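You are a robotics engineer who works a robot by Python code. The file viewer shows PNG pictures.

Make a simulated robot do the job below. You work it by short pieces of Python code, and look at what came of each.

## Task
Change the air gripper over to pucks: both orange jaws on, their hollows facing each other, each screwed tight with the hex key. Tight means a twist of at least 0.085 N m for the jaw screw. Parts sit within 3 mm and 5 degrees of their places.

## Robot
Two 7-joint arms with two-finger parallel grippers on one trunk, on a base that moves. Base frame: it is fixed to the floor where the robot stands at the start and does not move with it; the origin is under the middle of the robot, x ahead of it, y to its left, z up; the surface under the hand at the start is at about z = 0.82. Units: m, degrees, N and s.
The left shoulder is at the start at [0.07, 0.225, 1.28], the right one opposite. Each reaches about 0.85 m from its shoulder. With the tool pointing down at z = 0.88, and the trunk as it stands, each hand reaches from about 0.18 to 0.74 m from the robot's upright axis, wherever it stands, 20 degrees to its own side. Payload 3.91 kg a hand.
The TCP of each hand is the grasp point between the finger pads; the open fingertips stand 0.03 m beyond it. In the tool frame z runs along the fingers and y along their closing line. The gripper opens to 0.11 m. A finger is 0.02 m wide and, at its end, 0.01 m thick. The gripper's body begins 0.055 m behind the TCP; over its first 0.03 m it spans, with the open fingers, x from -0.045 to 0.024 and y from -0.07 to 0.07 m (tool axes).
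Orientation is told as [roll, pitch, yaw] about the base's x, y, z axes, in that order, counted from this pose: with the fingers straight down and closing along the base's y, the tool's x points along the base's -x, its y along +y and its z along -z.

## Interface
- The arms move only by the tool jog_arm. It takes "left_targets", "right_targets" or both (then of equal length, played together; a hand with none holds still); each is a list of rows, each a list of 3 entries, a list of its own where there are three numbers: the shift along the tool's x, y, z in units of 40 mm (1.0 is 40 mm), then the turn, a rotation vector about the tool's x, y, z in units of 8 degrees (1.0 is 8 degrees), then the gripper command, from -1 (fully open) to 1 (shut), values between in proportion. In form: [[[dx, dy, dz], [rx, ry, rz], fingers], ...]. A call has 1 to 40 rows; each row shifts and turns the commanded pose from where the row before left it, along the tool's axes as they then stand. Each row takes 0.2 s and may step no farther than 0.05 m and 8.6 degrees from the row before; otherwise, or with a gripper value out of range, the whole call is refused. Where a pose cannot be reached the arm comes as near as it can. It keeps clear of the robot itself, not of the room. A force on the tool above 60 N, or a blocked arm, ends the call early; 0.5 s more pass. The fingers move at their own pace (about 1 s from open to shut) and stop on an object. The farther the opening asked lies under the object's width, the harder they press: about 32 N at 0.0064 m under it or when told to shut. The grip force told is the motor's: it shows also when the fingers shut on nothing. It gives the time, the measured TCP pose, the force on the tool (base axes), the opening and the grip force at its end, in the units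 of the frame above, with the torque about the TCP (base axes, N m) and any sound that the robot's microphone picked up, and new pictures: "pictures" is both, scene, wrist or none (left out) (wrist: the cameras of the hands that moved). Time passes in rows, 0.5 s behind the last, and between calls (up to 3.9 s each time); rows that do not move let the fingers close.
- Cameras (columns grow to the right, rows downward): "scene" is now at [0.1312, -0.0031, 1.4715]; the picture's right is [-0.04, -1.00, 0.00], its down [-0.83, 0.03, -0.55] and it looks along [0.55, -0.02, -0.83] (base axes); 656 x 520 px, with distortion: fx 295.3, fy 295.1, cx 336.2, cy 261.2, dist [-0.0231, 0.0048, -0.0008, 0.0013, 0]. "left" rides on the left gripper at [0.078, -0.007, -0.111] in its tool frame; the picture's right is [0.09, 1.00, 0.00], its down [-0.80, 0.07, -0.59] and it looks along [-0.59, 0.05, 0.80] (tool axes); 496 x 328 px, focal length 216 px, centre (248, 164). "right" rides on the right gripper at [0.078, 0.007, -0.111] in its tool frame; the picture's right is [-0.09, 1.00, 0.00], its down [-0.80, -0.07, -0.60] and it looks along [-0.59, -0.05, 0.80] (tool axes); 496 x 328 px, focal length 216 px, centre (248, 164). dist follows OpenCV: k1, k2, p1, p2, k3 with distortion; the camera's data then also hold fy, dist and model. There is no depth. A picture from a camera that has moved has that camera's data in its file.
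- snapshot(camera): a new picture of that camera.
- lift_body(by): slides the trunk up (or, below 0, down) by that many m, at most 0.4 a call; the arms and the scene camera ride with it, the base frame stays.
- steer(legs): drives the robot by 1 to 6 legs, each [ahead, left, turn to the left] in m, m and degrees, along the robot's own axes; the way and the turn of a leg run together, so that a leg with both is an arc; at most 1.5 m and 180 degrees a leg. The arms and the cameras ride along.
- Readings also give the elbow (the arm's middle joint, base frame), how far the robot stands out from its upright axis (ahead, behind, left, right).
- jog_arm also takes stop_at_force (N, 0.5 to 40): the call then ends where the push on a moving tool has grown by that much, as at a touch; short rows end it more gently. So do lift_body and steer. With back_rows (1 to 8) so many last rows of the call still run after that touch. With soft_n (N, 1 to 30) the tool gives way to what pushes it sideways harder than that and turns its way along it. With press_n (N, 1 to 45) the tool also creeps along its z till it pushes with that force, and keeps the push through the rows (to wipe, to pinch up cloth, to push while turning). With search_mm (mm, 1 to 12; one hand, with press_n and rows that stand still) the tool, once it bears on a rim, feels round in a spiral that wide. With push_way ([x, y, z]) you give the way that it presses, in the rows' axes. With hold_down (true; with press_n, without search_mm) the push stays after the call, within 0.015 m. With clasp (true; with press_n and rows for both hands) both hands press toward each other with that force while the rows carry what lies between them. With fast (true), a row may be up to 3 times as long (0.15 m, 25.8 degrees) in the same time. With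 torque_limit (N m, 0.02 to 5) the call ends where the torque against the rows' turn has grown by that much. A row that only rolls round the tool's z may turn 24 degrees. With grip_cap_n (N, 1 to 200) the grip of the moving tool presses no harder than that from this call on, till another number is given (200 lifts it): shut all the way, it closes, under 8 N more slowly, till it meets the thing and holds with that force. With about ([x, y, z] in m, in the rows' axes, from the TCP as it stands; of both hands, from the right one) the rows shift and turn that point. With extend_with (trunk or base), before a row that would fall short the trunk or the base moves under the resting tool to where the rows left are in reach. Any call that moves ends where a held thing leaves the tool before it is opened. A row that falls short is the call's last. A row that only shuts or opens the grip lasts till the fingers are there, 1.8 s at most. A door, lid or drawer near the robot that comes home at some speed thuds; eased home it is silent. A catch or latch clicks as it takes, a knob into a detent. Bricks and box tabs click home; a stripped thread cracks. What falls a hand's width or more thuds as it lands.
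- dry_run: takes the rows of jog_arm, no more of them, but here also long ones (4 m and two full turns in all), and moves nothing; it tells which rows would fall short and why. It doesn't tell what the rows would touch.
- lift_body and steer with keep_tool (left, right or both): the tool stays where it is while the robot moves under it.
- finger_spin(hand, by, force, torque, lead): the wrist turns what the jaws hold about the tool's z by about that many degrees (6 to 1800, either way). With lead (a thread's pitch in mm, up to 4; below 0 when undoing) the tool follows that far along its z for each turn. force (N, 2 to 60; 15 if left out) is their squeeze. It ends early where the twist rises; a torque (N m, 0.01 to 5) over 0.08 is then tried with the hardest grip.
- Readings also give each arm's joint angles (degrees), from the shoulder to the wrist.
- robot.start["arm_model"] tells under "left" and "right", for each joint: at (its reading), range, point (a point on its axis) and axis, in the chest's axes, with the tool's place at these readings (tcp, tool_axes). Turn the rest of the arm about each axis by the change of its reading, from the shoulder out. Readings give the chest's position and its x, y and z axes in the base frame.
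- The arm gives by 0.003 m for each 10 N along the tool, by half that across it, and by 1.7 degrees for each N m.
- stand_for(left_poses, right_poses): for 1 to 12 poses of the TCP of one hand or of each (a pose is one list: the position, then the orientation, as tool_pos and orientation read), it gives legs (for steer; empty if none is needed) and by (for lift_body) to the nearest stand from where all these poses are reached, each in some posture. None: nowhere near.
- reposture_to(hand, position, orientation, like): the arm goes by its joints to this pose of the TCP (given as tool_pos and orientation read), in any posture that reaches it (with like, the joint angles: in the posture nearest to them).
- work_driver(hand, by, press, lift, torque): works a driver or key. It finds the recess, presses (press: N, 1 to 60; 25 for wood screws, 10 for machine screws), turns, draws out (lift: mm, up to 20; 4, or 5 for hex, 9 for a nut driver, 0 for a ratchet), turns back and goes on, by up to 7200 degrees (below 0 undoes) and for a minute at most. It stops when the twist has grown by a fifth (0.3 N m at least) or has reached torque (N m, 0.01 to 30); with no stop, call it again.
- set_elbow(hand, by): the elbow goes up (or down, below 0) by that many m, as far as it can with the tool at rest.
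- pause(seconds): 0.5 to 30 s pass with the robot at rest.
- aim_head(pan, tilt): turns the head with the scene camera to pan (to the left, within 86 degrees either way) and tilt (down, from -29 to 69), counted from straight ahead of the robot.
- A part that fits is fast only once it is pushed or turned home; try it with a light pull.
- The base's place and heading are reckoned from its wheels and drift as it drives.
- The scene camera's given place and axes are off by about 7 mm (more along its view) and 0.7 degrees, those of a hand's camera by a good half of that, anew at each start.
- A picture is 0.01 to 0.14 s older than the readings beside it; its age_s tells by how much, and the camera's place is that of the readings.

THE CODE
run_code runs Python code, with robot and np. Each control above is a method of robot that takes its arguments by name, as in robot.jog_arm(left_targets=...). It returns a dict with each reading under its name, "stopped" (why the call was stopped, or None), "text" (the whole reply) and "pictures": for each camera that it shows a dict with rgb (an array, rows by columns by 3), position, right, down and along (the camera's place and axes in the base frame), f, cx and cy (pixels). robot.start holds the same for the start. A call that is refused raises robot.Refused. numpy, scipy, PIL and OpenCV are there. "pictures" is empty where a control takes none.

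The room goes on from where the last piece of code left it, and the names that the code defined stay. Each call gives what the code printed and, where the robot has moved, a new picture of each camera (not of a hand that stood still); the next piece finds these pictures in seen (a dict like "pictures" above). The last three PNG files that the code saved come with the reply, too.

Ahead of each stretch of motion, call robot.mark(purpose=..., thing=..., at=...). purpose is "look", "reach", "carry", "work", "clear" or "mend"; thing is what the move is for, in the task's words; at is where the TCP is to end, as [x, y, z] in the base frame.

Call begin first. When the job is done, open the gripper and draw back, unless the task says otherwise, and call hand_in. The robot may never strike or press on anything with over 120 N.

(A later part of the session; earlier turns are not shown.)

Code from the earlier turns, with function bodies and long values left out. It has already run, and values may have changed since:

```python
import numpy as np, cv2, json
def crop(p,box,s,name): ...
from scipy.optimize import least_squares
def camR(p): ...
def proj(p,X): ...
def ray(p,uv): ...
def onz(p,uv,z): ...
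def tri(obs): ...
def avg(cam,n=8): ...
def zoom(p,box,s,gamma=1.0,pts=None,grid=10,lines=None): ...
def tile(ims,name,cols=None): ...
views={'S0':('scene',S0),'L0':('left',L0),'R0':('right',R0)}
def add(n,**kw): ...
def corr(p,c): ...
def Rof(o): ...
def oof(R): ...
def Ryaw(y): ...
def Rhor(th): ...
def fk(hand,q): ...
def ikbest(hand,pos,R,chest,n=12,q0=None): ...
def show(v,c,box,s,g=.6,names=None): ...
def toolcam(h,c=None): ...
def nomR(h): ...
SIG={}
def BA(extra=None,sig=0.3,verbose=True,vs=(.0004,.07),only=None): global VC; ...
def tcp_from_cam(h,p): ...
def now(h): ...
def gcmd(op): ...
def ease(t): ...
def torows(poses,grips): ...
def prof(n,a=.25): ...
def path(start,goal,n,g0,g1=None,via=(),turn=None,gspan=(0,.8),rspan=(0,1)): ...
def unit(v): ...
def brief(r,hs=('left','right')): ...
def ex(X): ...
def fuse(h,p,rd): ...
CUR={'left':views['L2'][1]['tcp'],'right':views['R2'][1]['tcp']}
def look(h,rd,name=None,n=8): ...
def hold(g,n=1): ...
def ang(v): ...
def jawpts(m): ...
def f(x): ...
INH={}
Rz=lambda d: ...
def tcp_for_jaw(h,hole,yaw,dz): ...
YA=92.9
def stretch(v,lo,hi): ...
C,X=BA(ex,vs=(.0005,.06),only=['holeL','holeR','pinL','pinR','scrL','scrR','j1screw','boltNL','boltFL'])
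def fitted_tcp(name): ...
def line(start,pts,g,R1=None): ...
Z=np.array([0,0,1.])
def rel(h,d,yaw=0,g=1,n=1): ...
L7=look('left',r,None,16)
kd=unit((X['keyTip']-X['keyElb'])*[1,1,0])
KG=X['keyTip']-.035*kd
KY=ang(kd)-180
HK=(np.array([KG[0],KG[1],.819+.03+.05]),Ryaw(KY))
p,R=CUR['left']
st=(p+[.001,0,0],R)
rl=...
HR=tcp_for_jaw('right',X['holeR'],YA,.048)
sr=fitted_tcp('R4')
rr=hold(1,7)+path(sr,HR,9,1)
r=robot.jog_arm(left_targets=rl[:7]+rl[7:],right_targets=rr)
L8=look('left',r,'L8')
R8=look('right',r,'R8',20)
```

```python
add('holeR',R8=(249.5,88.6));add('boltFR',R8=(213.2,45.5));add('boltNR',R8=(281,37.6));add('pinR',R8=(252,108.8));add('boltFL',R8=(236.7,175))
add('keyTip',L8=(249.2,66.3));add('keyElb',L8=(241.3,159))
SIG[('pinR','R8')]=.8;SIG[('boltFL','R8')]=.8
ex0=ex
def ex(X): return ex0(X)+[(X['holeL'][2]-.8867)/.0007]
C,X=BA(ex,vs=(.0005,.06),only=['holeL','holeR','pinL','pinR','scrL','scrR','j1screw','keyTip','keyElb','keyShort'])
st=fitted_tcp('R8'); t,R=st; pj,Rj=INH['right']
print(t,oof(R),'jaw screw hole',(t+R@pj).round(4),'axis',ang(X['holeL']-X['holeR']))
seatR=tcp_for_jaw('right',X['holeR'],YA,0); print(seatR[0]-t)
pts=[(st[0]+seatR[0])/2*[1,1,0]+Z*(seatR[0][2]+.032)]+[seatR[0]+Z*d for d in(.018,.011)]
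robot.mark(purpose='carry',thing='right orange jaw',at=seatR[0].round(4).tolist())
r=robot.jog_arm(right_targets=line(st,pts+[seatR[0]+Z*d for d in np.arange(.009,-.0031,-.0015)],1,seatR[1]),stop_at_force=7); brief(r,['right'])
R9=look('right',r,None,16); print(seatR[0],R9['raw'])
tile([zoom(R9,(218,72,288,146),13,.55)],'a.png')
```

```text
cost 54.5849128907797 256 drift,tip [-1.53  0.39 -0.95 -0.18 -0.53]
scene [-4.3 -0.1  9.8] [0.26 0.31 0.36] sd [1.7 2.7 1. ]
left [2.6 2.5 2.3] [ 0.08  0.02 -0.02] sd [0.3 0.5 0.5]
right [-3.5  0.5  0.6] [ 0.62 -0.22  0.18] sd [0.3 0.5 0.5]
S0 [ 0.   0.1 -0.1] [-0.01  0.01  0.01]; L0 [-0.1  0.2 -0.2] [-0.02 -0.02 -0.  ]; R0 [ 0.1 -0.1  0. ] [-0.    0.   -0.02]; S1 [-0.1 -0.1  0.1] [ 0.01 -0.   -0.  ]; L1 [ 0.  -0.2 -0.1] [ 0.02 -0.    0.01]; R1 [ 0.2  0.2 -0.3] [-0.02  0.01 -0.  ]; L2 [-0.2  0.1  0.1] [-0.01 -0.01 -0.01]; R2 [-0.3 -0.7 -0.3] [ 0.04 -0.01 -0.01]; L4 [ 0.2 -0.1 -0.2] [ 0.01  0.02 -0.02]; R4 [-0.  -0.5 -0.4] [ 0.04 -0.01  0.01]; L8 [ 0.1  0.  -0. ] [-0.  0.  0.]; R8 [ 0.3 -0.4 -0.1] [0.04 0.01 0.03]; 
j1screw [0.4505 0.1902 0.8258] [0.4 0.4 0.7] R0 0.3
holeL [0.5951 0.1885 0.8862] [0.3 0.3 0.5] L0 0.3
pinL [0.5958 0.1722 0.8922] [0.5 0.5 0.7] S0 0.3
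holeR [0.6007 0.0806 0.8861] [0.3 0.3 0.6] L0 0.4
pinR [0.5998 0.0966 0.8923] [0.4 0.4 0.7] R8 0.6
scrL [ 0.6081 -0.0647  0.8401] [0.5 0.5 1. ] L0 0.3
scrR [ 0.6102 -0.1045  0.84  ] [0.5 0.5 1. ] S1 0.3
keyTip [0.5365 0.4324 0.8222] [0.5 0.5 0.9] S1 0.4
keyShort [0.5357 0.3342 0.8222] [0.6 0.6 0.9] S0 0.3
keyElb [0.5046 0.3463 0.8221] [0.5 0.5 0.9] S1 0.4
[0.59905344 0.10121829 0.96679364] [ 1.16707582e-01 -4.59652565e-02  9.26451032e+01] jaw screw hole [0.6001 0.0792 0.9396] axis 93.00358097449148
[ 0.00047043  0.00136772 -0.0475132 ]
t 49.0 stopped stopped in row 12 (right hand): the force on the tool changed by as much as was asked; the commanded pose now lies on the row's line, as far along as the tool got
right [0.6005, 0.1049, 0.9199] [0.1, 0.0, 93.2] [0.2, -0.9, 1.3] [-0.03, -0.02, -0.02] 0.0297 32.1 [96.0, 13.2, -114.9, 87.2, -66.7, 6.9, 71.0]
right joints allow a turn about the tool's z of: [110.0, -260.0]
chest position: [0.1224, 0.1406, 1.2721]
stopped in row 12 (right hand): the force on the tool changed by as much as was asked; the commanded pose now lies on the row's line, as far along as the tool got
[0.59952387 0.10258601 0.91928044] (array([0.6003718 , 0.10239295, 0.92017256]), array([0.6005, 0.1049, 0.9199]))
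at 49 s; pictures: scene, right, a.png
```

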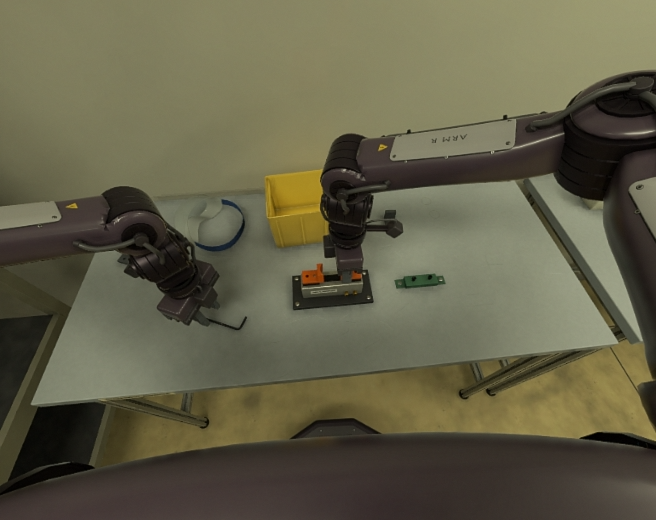

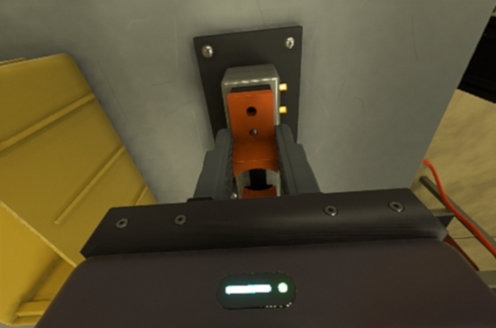

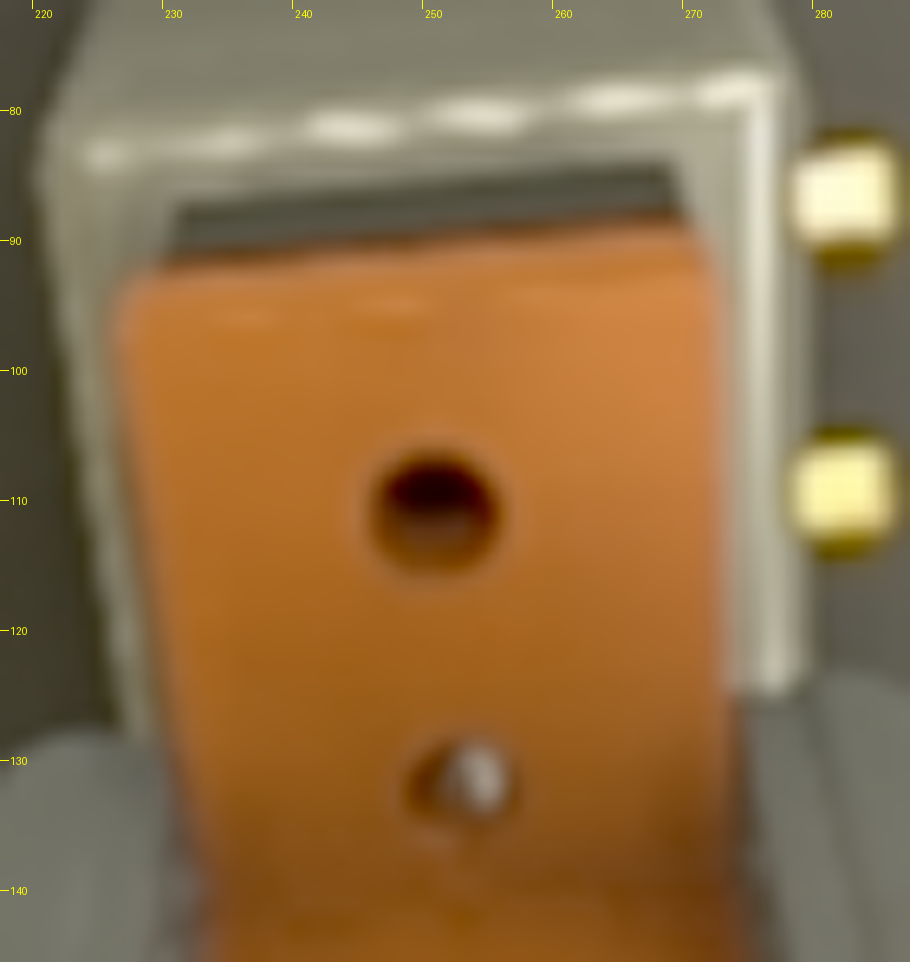

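```python
st=CUR['right']
HS=(np.array([X['scrL'][0],X['scrL'][1],.897]),Ryaw(YA))
rr=hold(gcmd(.048))+path(st,HS,11,gcmd(.048),gcmd(.022),via=[st[0]+[0,0,.075],st[0]+[0,-.04,.075],HS[0]+[0,0,.06]],gspan=(.45,.9))
robot.mark(purpose='reach',thing='jaw screw',at=[.608,-.0647,.868])
r=robot.jog_arm(right_targets=rr); brief(r,['right'])
R10=look('right',r,'R10',20); print(HS[0],R10['raw'])
tile([show(R10,'right',(215,30,290,140),10,.55),zoom(stretch(R10,0,80),(236,92,268,128),28,.7)],'a.png',2)
S2=avg('scene'); zoom(S2,(285,250,380,315),12,.7).save('b.png')
```

```text
t 53.0 stopped None
right [0.6083, -0.0645, 0.898] [-0.1, 0.0, 92.7] [-0.5, 0.7, 1.0] [-0.02, 0.02, -0.02] 0.0226 0.1 [97.4, 37.5, -122.0, 94.5, -62.0, 3.5, 53.6]
right joints allow a turn about the tool's z of: [130.0, -230.0]
chest position: [0.1225, 0.1393, 1.2743]
[ 0.60805663 -0.0646882   0.897     ] (array([ 0.60735514, -0.06344597,  0.89689186]), array([ 0.6083, -0.0645,  0.898 ]))
at 53 s; pictures: scene, right, a.png, b.png
```

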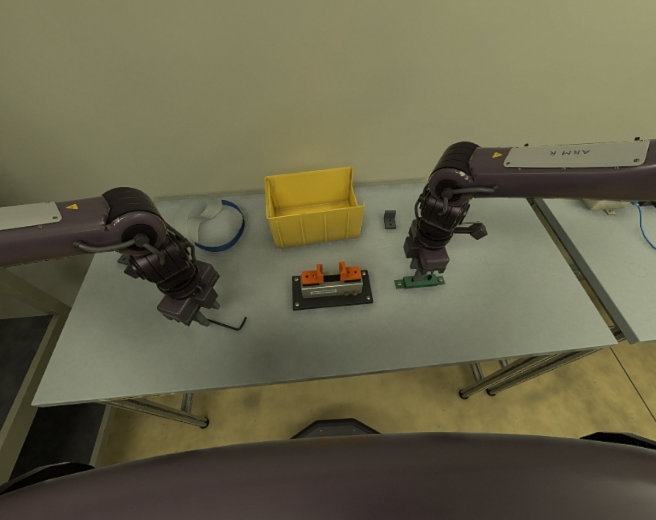

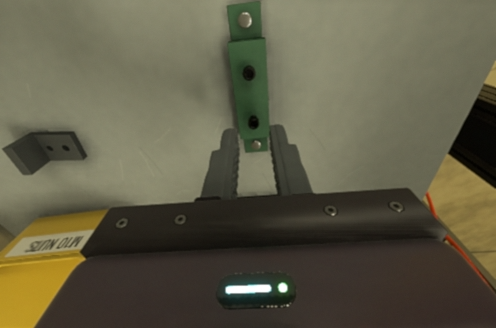

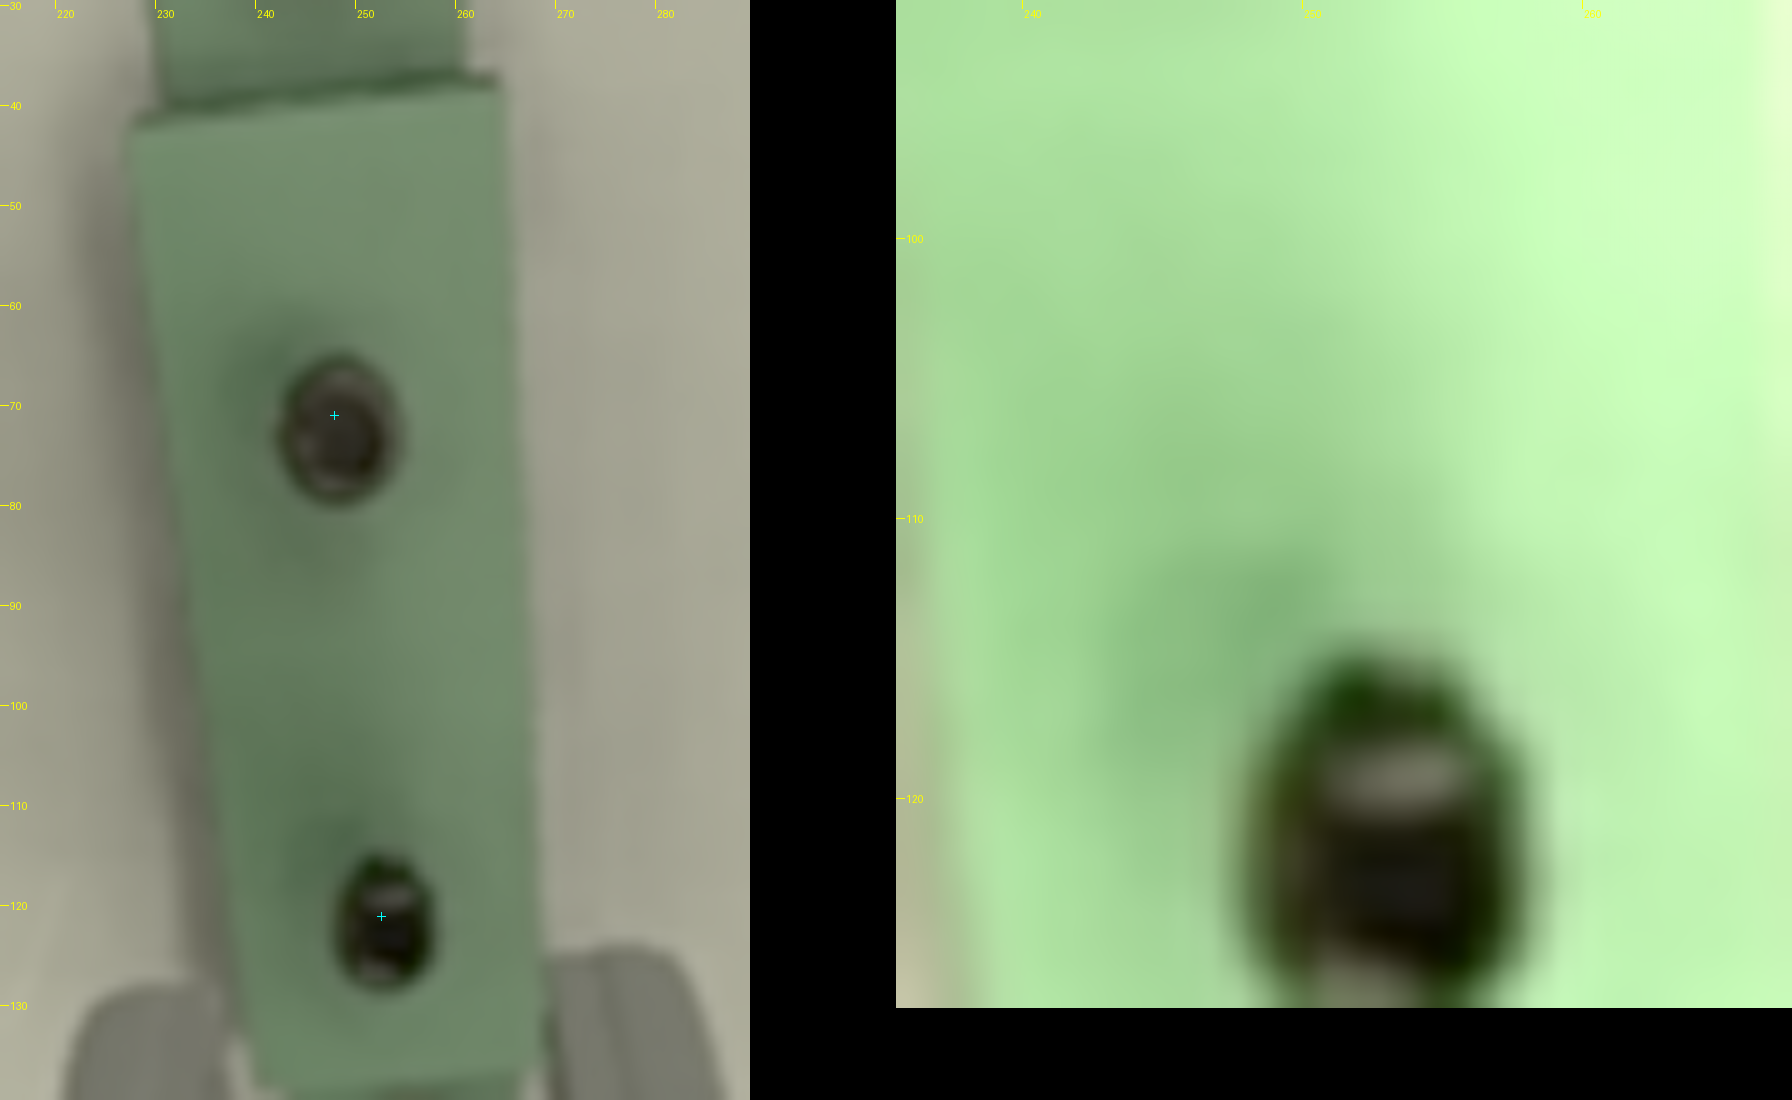

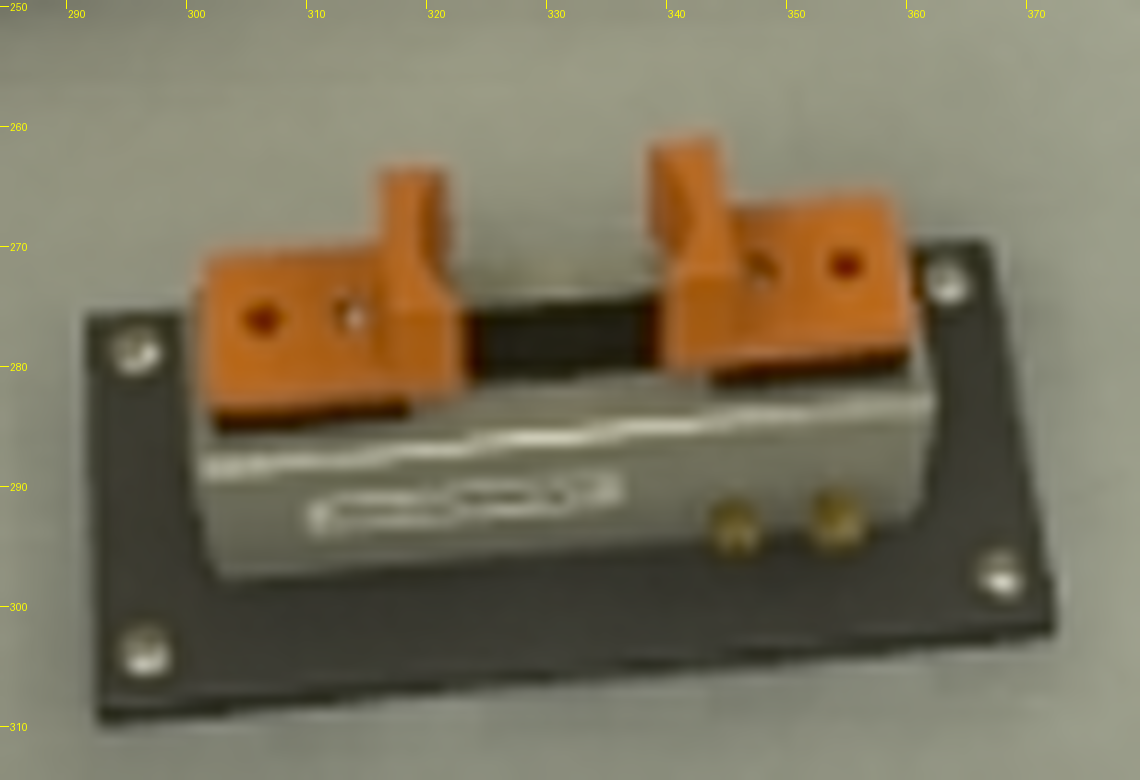

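```python
add('hFR',R10=(227,42),R1=(196.3,120.8),S1=(433.8,274.8),L0=(99.7,121.8))
add('hNR',R10=(264.5,38.5),R1=(193.2,107),S1=(436.5,284.3))
add('hFL',R10=(240,138.7),R1=(236.3,115.2),S1=(402.7,277.7),R4=(236.8,82.6),L0=(136.6,123.2))
add('hNL',R10=(268.8,136.3),R1=(233.7,101.5),S1=(404.8,287.5),R4=(261,80))
for n in('hFR','hNR','hFL','hNL'): SIG[n]=.6
add('scrR',R10=(248.5,72.6));add('scrL',R10=(253,122.2));SIG[('scrR','R10')]=SIG[('scrL','R10')]=.7
ex1=ex
def ex(X):
    z=np.array([X[n][2] for n in('hFR','hNR','hFL','hNL')]); return ex1(X)+list((z-z.mean())/.0002)
C,X=BA(ex,vs=(.0005,.06),only=['scrL','scrR','hFR','hNR','hFL','hNL'])
TH=np.linspace(0,2*np.pi,32,endpoint=False)
def cyl(c,r,z0,z1,axis=None):
    ring=np.c_[np.cos(TH)*r,np.sin(TH)*r,0*TH]
    return np.r_[ring+[c[0],c[1],z0],ring+[c[0],c[1],z1]]
def sil(cam,solids,box,ss=16,blur=.7):
    x0,y0,x1,y1=box; m=np.zeros(((y1-y0)*ss,(x1-x0)*ss),np.uint8)
    for s_ in solids:
        uv=(proj(cam,s_)-[x0-.5,y0-.5])*ss-.5
        cv2.fillConvexPoly(m,np.round(cv2.convexHull(uv.astype(np.float32))*16).astype(np.int32),255,cv2.LINE_AA,4)
    a=cv2.resize(m.astype(np.float32)/255,(x1-x0,y1-y0),interpolation=cv2.INTER_AREA)
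    return cv2.GaussianBlur(a,(0,0),blur)
ZH=np.mean([X[n][2] for n in('hFR','hNR','hFL','hNL')])
def screwsol(c,zt,r=.00425,hh=.005): return [cyl(c,r,zt-hh,zt),cyl(c,.0025,ZH,zt-hh)]
def fitscrew(n,vs):
    data=[]
    for v in vs:
        u,w=proj(VC[v],X[n])[0]; k=10 if v=='R10' else (7 if v=='R4' else 5)
        box=(int(u-k*.8),int(w-k),int(u+k*.8)+2,int(w+k)+2); G=views[v][1]['rgb'][box[1]:box[3],box[0]:box[2]].astype(float)
        G=G[...,1]-(G[...,0]+G[...,2])/2*.5 if 0 else G[...,1]
        data.append((v,box,G))
    def f(x):
        r=[]
        for v,box,G in data:
            a=sil(VC[v],screwsol(x[:2],x[2],x[3]),box)
            A=np.c_[a.ravel(),np.ones(a.size)]; co=np.linalg.lstsq(A,G.ravel(),rcond=None)[0]; r+=list((A@co-G.ravel())/abs(co[0]))
        return r
    o=least_squares(f,[X[n][0],X[n][1],X[n][2]+.003,.00425],x_scale=.001,diff_step=[2e-4,2e-3,2e-4,3e-2]); return o.x,o.cost
for n in('scrL','scrR'): print(n,ZH,*fitscrew(n,['R10','R4','R1','L0','R0','S1','S0']))
```

```text
cost 58.54871504893028 284 drift,tip [-1.48  0.36 -0.77 -0.18 -0.44]
scene [-4.3 -0.2  9.9] [0.26 0.31 0.35] sd [1.7 2.7 1. ]
left [2.6 2.5 2.4] [ 0.07  0.02 -0.02] sd [0.3 0.5 0.5]
right [-3.5  0.4  0.7] [ 0.59 -0.21  0.19] sd [0.3 0.5 0.5]
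S0 [ 0.   0.1 -0.1] [-0.01  0.01  0.01]; L0 [-0.1  0.2 -0.2] [-0.02 -0.02 -0.  ]; R0 [ 0.1 -0.1  0. ] [-0.    0.   -0.02]; S1 [-0.1 -0.1  0.1] [ 0.01 -0.   -0.  ]; L1 [ 0.  -0.2 -0.2] [ 0.02 -0.    0.01]; R1 [ 0.2  0.2 -0.3] [-0.02  0.02 -0.01]; L2 [-0.2  0.2  0.1] [-0.01 -0.01 -0.01]; R2 [-0.3 -0.8 -0.4] [ 0.04 -0.01 -0.01]; L4 [ 0.2 -0.1 -0.2] [ 0.01  0.02 -0.02]; R4 [ 0.1 -0.4 -0.2] [ 0.03 -0.    0.02]; L8 [ 0.1  0.  -0. ] [-0.  0.  0.]; R8 [ 0.3 -0.3 -0. ] [0.03 0.01 0.03]; R10 [-0.  -0.4 -0.1] [ 0.02 -0.    0.  ]; 
scrL [ 0.6079 -0.0645  0.8406] [0.4 0.4 0.9] L0 0.3
scrR [ 0.61   -0.1042  0.8406] [0.4 0.4 0.9] S1 0.3
hFR [ 0.6244 -0.1233  0.8309] [0.5 0.5 1. ] L0 0.3
hNR [ 0.5975 -0.1241  0.8309] [0.5 0.5 1. ] R1 0.6
hFL [ 0.6205 -0.0441  0.8309] [0.5 0.5 1. ] R1 0.5
hNL [ 0.5934 -0.0455  0.8309] [0.5 0.5 1. ] S1 0.6
scrL 0.8309299155331207 [ 0.60794205 -0.06441639  0.84258878  0.00424319] 16.49748925465217
scrR 0.8309299155331207 [ 0.61018844 -0.10399082  0.84248284  0.00447025] 19.42932009430879
at 53 s; pictures: none, as the robot has not moved
```

```python
def onplane(cam,uv,n,d):
    dd=ray(cam,uv); n=np.array(n,float); return cam['position']+dd*(d-cam['position']@n)/(dd@n)
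tcl=toolcam('left',C['left'])
for uv in [(222.5,119.5),(207,124),(203.6,137.6),(194.5,138.6),(182,190),(268,123),(282.5,128),(285.3,143.8),(293.5,146),(309,194)]:
    print(uv,(onplane(tcl,uv,[1,0,0],.0097)*1e3).round(1))
SCR={'L':np.array([.60794,-.06442,.8426]),'R':np.array([.6101,-.1041,.8426])}
st=fitted_tcp('R10'); GS=(SCR['L']+Z*(.0296-.0057),Ryaw(YA))
robot.mark(purpose='reach',thing='jaw screw',at=GS[0].round(4).tolist())
r=robot.jog_arm(right_targets=path(st,GS,4,gcmd(.022),gcmd(.018))+hold(gcmd(.018))+hold(1)); brief(r,['right'])
R11=look('right',r,None,16); print(GS[0],R11['raw'])
tile([show(R11,'right',(220,45,290,165),9,.5)],'a.png',1)
```

```text
(222.5, 119.5) [  9.7 -15.9  28.5]
(207, 124) [  9.7 -25.3  19.8]
(203.6, 137.6) [  9.7 -24.6   1.8]
(194.5, 138.6) [  9.7 -29.6  -0.2]
(182, 190) [  9.7 -26.3 -43.4]
(268, 123) [ 9.7 16.  28.9]
(282.5, 128) [ 9.7 25.6 22.9]
(285.3, 143.8) [ 9.7 24.6  1.9]
(293.5, 146) [ 9.7 29.3  0. ]
(309, 194) [  9.7  29.3 -40.8]
t 54.7 stopped None
right [0.6092, -0.0631, 0.8655] [-0.1, 0.2, 93.4] [0.3, 0.3, 0.9] [0.02, -0.01, 0.0] 0.009 31.7 [93.4, 36.0, -122.8, 91.5, -59.0, 1.5, 52.0]
right joints allow a turn about the tool's z of: [130.0, -230.0]
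chest position: [0.1224, 0.1392, 1.2743]
[ 0.60794 -0.06442  0.8665 ] (array([ 0.60768932, -0.06544968,  0.86613884]), array([ 0.6092, -0.0631,  0.8655]))
at 55 s; pictures: scene, right, a.png
```

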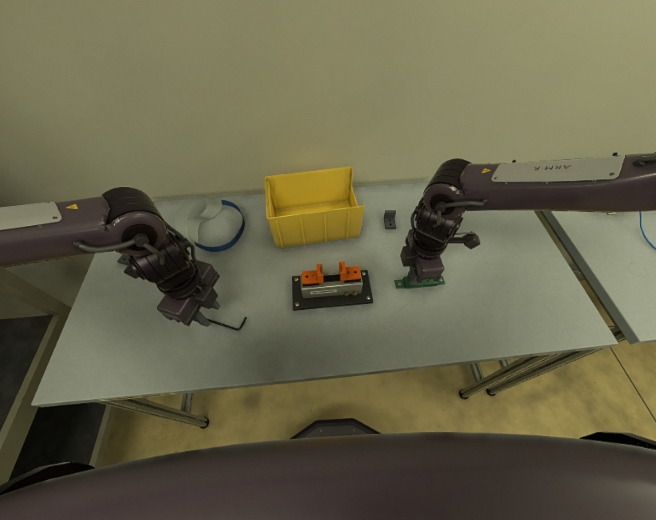

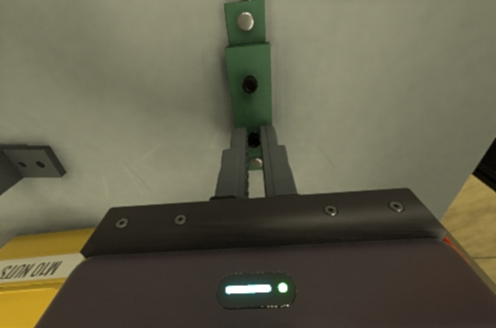

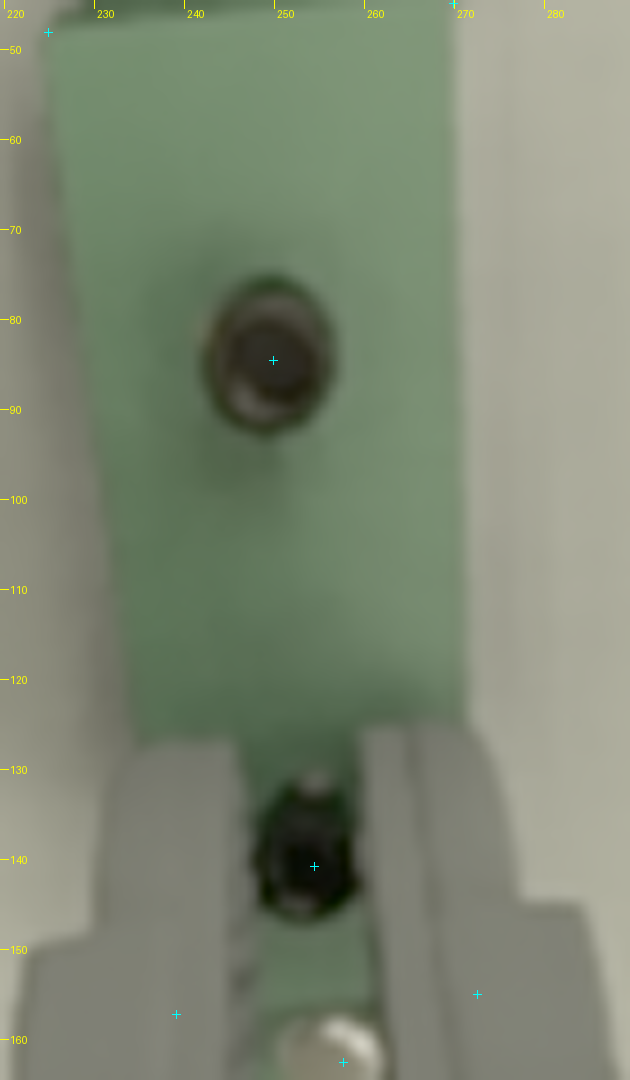

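```python
st=CUR['right']; HH=(np.array([X['holeR'][0],X['holeR'][1],.950]),Ryaw(YA))
up=(st[0]+Z*.018,st[1])
rr=line(st,[st[0]+Z*.006,up[0]],1)+path(up,HH,9,1,via=[up[0]+Z*.06,up[0]+[0,.04,.08]])
robot.mark(purpose='carry',thing='right jaw screw',at=[.6007,.0806,.932])
r=robot.jog_arm(right_targets=rr); brief(r,['right'])
R12=look('right',r,'R12',20); print(HH[0],R12['raw'])
S3=avg('scene')
tile([show(R12,'right',(195,20,305,195),6,.6),zoom(R12,(232,100,276,155),19,.55)],'a.png',2)
zoom(S3,(330,245,380,290),16,.6).save('b.png')
```

```text
t 57.5 stopped None
right [0.6002, 0.082, 0.951] [-0.3, -0.3, 92.7] [0.2, 0.2, 0.1] [-0.03, 0.0, -0.01] 0.009 31.8 [98.4, 18.7, -112.1, 91.9, -69.9, 7.0, 70.2]
right joints allow a turn about the tool's z of: [100.0, -260.0]
chest position: [0.1239, 0.1407, 1.2742]
[0.6007097  0.08065218 0.95      ] (array([0.60213207, 0.08179211, 0.95210173]), array([0.6002, 0.082 , 0.951 ]))
at 57 s; pictures: scene, right, a.png, b.png
```

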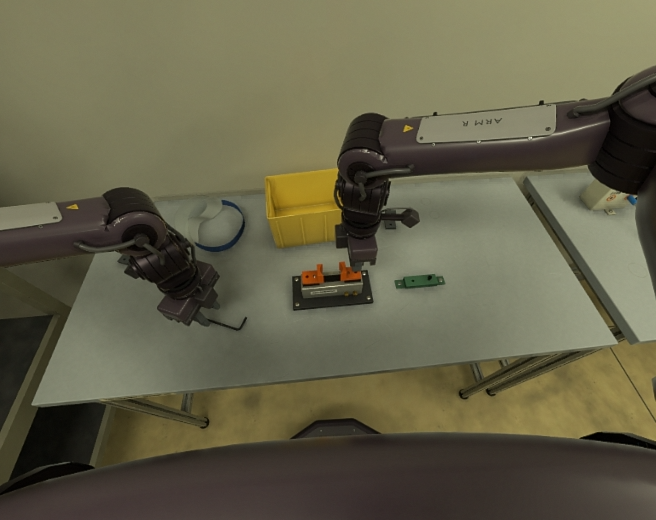

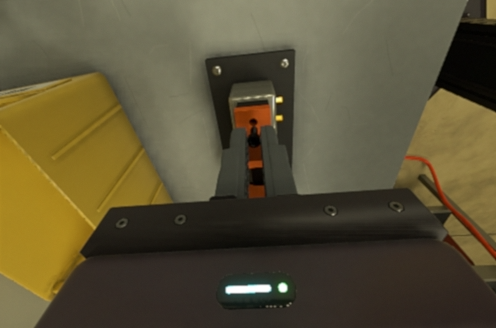

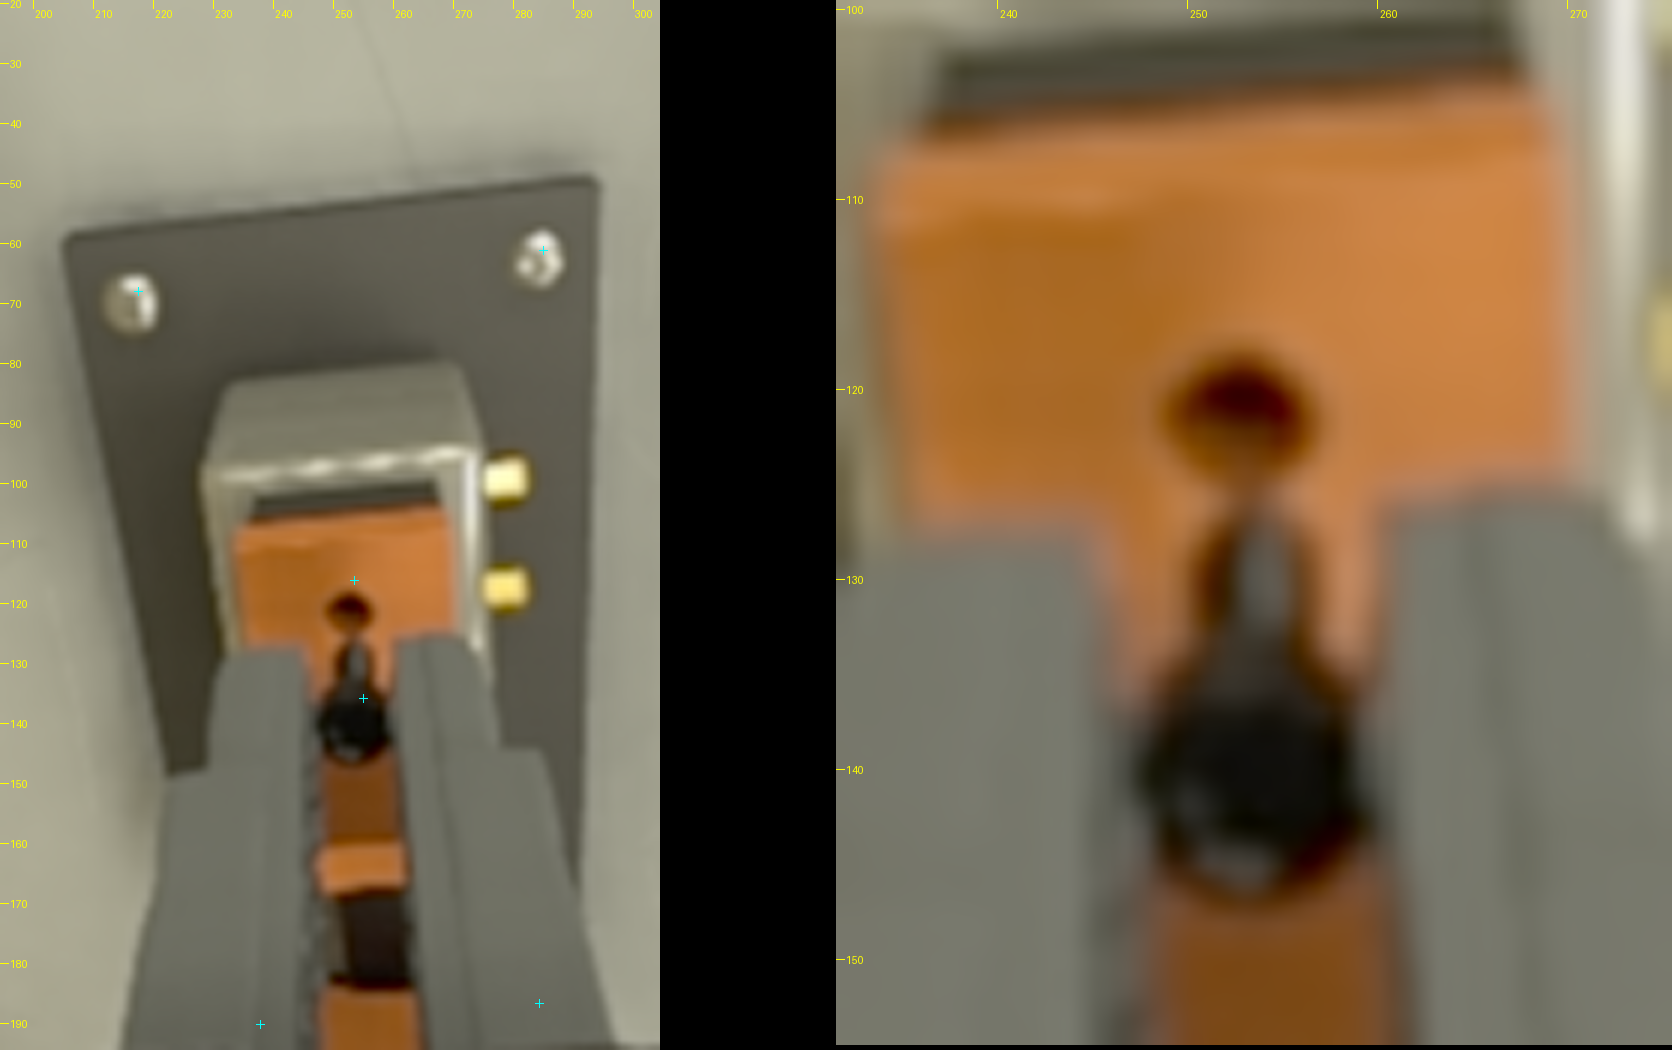

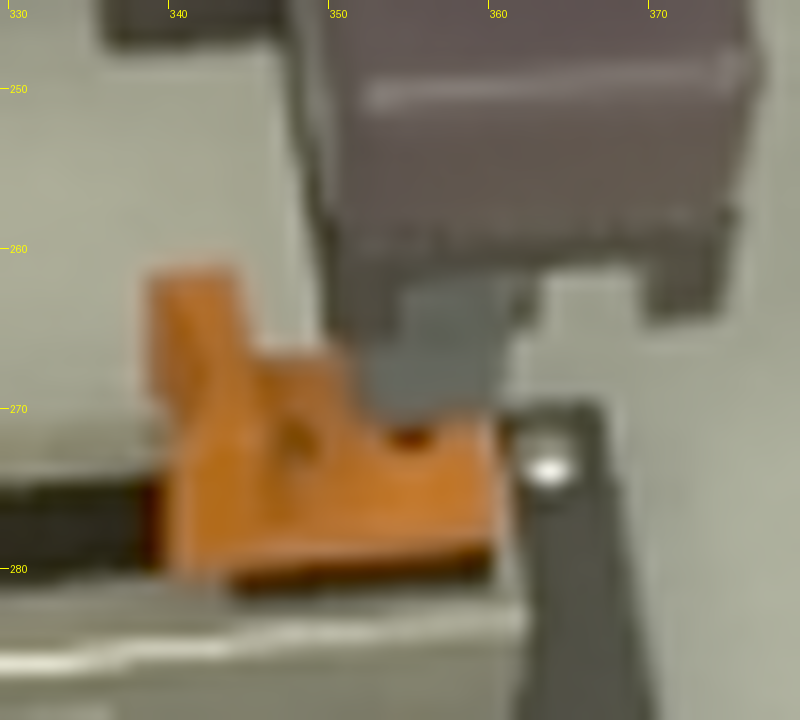

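```python
add('boltFR',R12=(216.3,70));add('boltNR',R12=(284.3,62.5))
add('jawR',R12=(252.8,121.6)); X['jawR']=X['holeR']+Z*.006
ex2=ex
def ex(X): return ex2(X)+[(X['jawR'][2]-X['holeR'][2]-.006)/.0002]
C,X=BA(ex,vs=(.0005,.06),only=['holeL','holeR','jawR'])
tcr=toolcam('right',C['right'])
t,R=fitted_tcp('R12'); print(t,oof(R)); print('hole in tool',(R.T@(X['jawR']-t)*1e3).round(2),'thread',(R.T@(X['holeR']-t)*1e3).round(2))
hc=onplane(tcr,(253.4,141.6),[0,0,1],.0233); print('head',hc*1e3)
for Ls in(.012,.014,.016): print(Ls,onplane(tcr,(253.5,129),[0,0,1],.0283+Ls)*1e3)
def ring(c,r): return np.c_[np.cos(TH)*r+c[0],np.sin(TH)*r+c[1],0*TH+c[2]]
def cl(a): return np.r_[a,a[:1]]
ims=[]
for Ls in(.012,.016):
    ln=[cl(proj(tcr,ring(hc+[0,0,dz],rr_))) for dz,rr_ in((0,.00425),(.005,.00425),(.005+Ls,.0024))]
    ims.append(zoom(R12,(240,112,268,152),22,.55,lines=ln))
tile(ims,'a.png',2)
```

```text
cost 61.98808203691316 288 drift,tip [-1.42  0.42 -0.78 -0.17 -0.39]
scene [-4.4 -0.1  9.9] [0.28 0.31 0.35] sd [1.7 2.7 1. ]
left [2.6 2.4 2.4] [ 0.06  0.04 -0.02] sd [0.3 0.5 0.5]
right [-3.6  0.3  0.7] [ 0.58 -0.19  0.2 ] sd [0.3 0.5 0.5]
S0 [ 0.   0.1 -0.1] [-0.01  0.01  0.01]; L0 [-0.1  0.2 -0.2] [-0.02 -0.02 -0.  ]; R0 [ 0.1 -0.1  0.1] [-0.    0.   -0.02]; S1 [-0.1 -0.1  0.1] [ 0.02 -0.   -0.  ]; L1 [ 0.  -0.1 -0.1] [0.02 0.   0.01]; R1 [ 0.2  0.3 -0.3] [-0.03  0.02 -0.01]; L2 [-0.1  0.2  0.1] [-0.01 -0.   -0.  ]; R2 [-0.3 -0.9 -0.4] [ 0.05 -0.01 -0.01]; L4 [ 0.2 -0.1 -0.2] [ 0.02  0.02 -0.02]; R4 [-0.  -0.3 -0.2] [ 0.02 -0.01  0.02]; L8 [ 0.1  0.  -0. ] [-0.  0.  0.]; R8 [ 0.2 -0.2  0.1] [0.02 0.   0.02]; R10 [-0.1 -0.3 -0. ] [ 0.01 -0.    0.  ]; R12 [ 0.4 -0.6 -0.2] [0.04 0.02 0.01]; 
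holeL [0.5951 0.1887 0.8863] [0.3 0.3 0.5] L0 0.3
holeR [0.6008 0.0808 0.8863] [0.3 0.3 0.6] L0 0.4
jawR [0.6009 0.0819 0.8923] [0.5 0.5 0.6] R12 0.0
[0.6006389  0.08120469 0.95129965] [-0.23408219 -0.2469609  92.74128311]
hole in tool [-0.42 -0.06 59.04] thread [ 0.69  0.12 65.03]
head [ 0.69682886 -0.14477359 23.3       ]
0.012 [ 2.02867901  0.36196732 40.3       ]
0.014 [ 1.02122392  0.32200794 42.3       ]
0.016 [1.37688247e-02 2.82048557e-01 4.43000000e+01]
at 57 s; pictures: a.png
```

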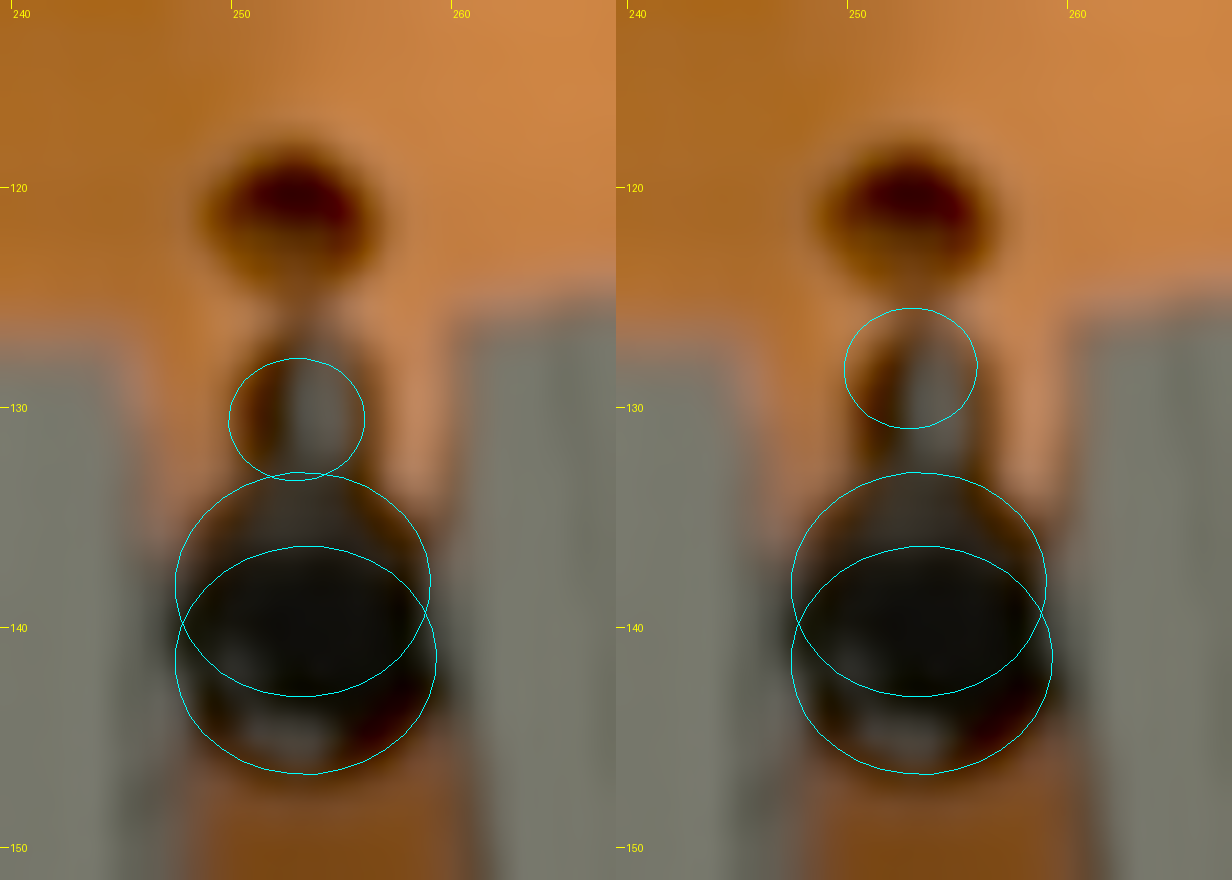

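```python
st=fitted_tcp('R12'); tipT=np.array([.0005,.0002,.0443])
Rg=Ryaw(YA); aim=(X['holeR']*.5+X['jawR']*.5)*[1,1,0]+Z*X['holeR'][2]; end=aim-Rg@tipT
print(end-st[0])
robot.mark(purpose='carry',thing='right jaw screw',at=end.round(4).tolist())
r=robot.jog_arm(right_targets=line(st,[end+Z*d for d in [.016,.011]+list(np.arange(.008,-.0041,-.0015))],1,Rg),stop_at_force=4); brief(r,['right'])
R13=look('right',r,None,16); print(end,R13['raw'])
tile([zoom(R13,(222,95,286,160),14,.55)],'a.png',1)
```

```text
[ 0.00039066  0.00065061 -0.02073236]
t 60.5 stopped stopped in row 11 (right hand): the force on the tool changed by as much as was asked; the commanded pose now lies on the row's line, as far along as the tool got
right [0.6, 0.0818, 0.928] [0.1, -0.2, 92.8] [-0.3, 0.0, -0.6] [-0.02, 0.06, 0.03] 0.0085 33.3 [97.3, 17.4, -114.6, 90.3, -67.3, 6.8, 70.0]
right joints allow a turn about the tool's z of: [110.0, -260.0]
chest position: [0.1227, 0.1411, 1.2709]
stopped in row 11 (right hand): the force on the tool changed by as much as was asked; the commanded pose now lies on the row's line, as far along as the tool got
[0.60102956 0.08185529 0.9305673 ] (array([0.60017353, 0.08135715, 0.92750904]), array([0.6   , 0.0818, 0.928 ]))
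at 60 s; pictures: scene, right, a.png
```

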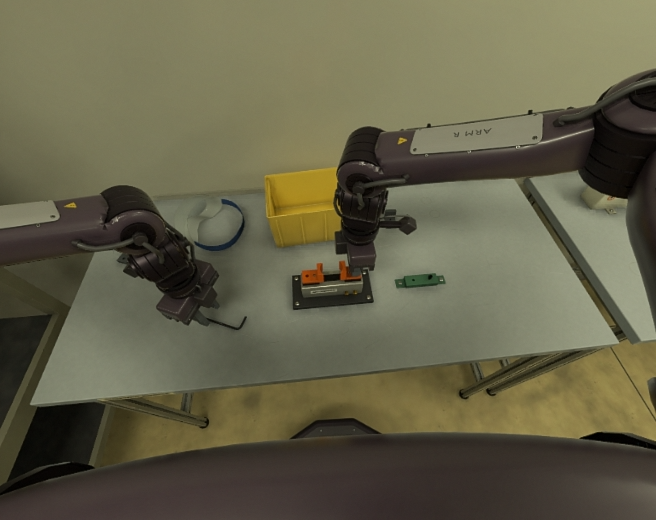

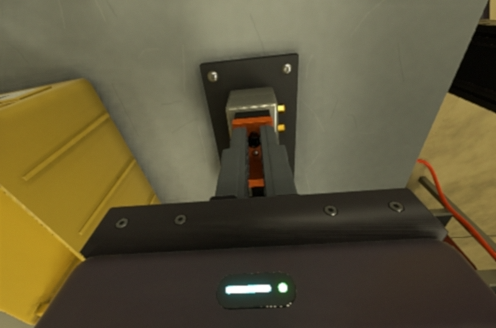

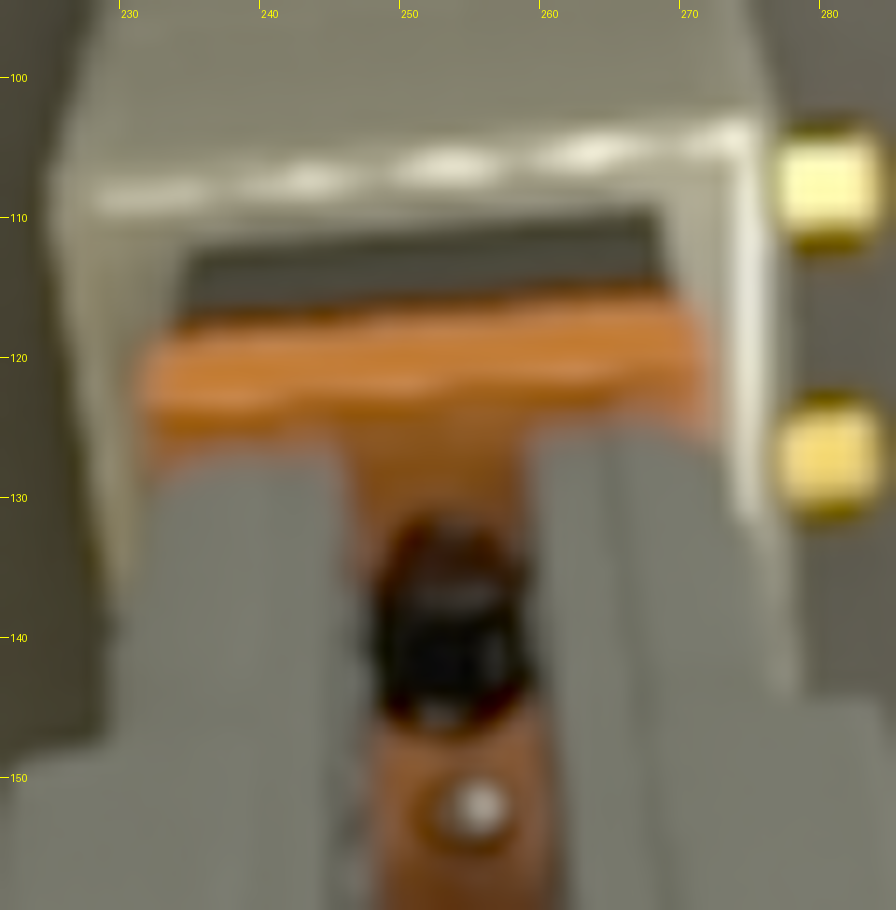

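```python
robot.mark(purpose='work',thing='right jaw screw',at=[.6003,.0815,.926])
r=robot.finger_spin(hand='right',by=720,force=15,lead=0.8); brief(r,['right'])
R14=look('right',r,None,16); print(R14['raw'])
tile([zoom(R14,(212,95,296,175),12,.55)],'a.png',1)
```

```text
t 105.2 stopped None
right [0.6012, 0.081, 0.926] [0.0, -0.1, 92.5] [0.4, -0.7, -0.9] [-0.01, 0.0, -0.04] 0.0166 0.0 [81.1, 20.9, -92.0, 86.4, -84.1, -8.2, 62.8]
chest position: [0.124, 0.1412, 1.268]
fingers rolled: 720.0
strokes: 6
(array([0.60082529, 0.0803929 , 0.92661795]), array([0.6012, 0.081 , 0.926 ]))
at 105 s; pictures: scene, right, a.png
```

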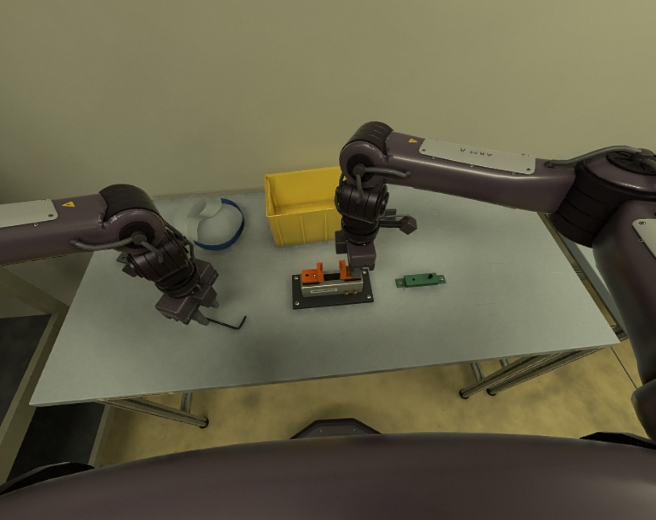

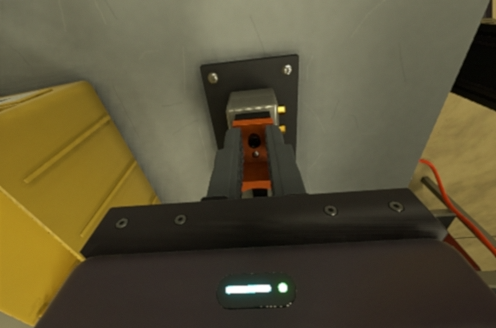

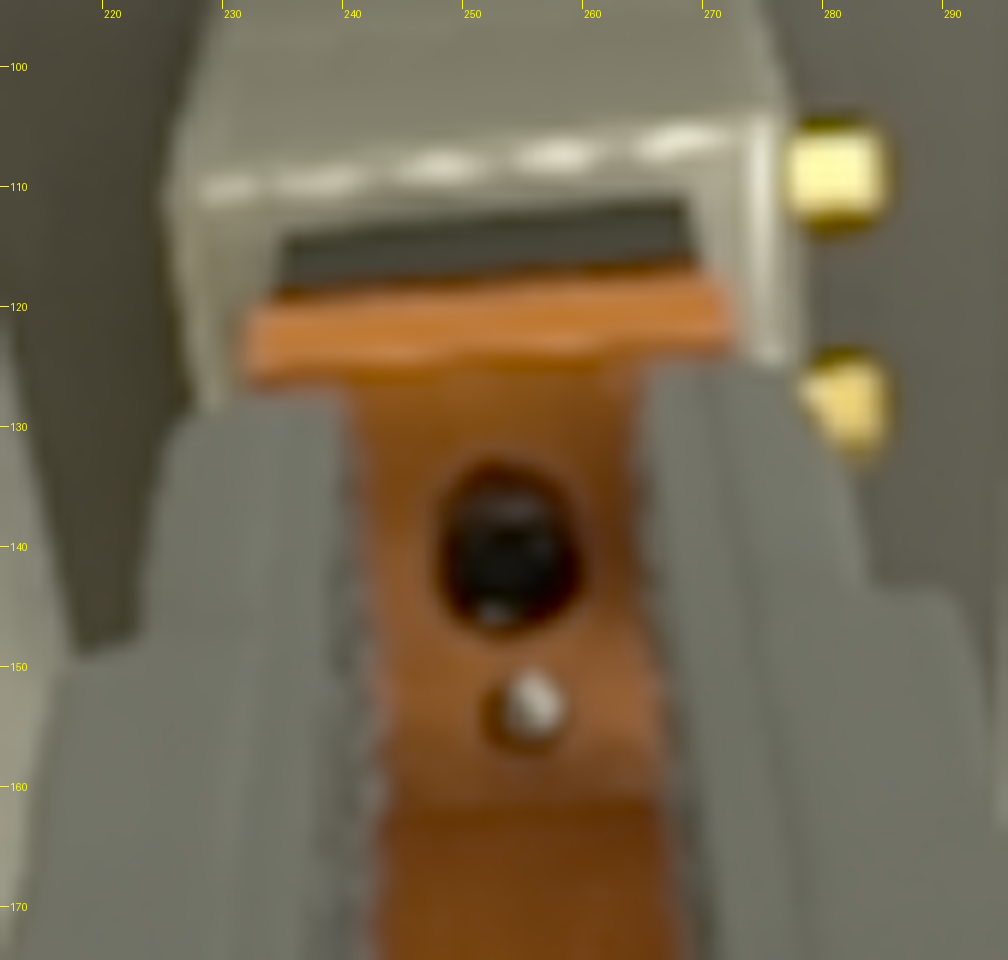

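```python
st=CUR['right']; GS=(SCR['R']+Z*(.0296-.0057),Ryaw(YA)); pre=(GS[0]+Z*.012,GS[1])
rr=path(st,pre,12,gcmd(.0166),gcmd(.019),via=[st[0]+[0,0,.05],st[0]+[0,-.06,.06],pre[0]+[0,0,.08]],gspan=(0,.1))
print(robot.dry_run(right_targets=rr)['text'])
robot.mark(purpose='reach',thing='left jaw screw',at=GS[0].round(4).tolist())
r=robot.jog_arm(right_targets=rr); brief(r,['right'])
R15=look('right',r,'R15',16); print(pre[0],R15['raw'])
q=corr(R15,C['right'])
tile([zoom(R15,(222,60,286,160),10,.55,pts=proj(q,[X[n] for n in X]),lines=[cl(proj(q,ring(SCR['R'],.00425)))])],'a.png',1)
```

```text
every row is in reach
t 108.6 stopped None
right [0.6111, -0.1018, 0.8779] [0.1, -0.3, 92.7] [0.4, 0.4, -0.4] [-0.03, -0.02, 0.01] 0.0186 0.1 [91.3, 43.0, -117.8, 91.1, -62.7, 0.4, 45.3]
right joints allow a turn about the tool's z of: [130.0, -230.0]
chest position: [0.124, 0.1384, 1.2784]
[ 0.6101 -0.1041  0.8785] (array([ 0.61050105, -0.10231245,  0.87751363]), array([ 0.6111, -0.1018,  0.8779]))
at 109 s; pictures: scene, right, a.png
```

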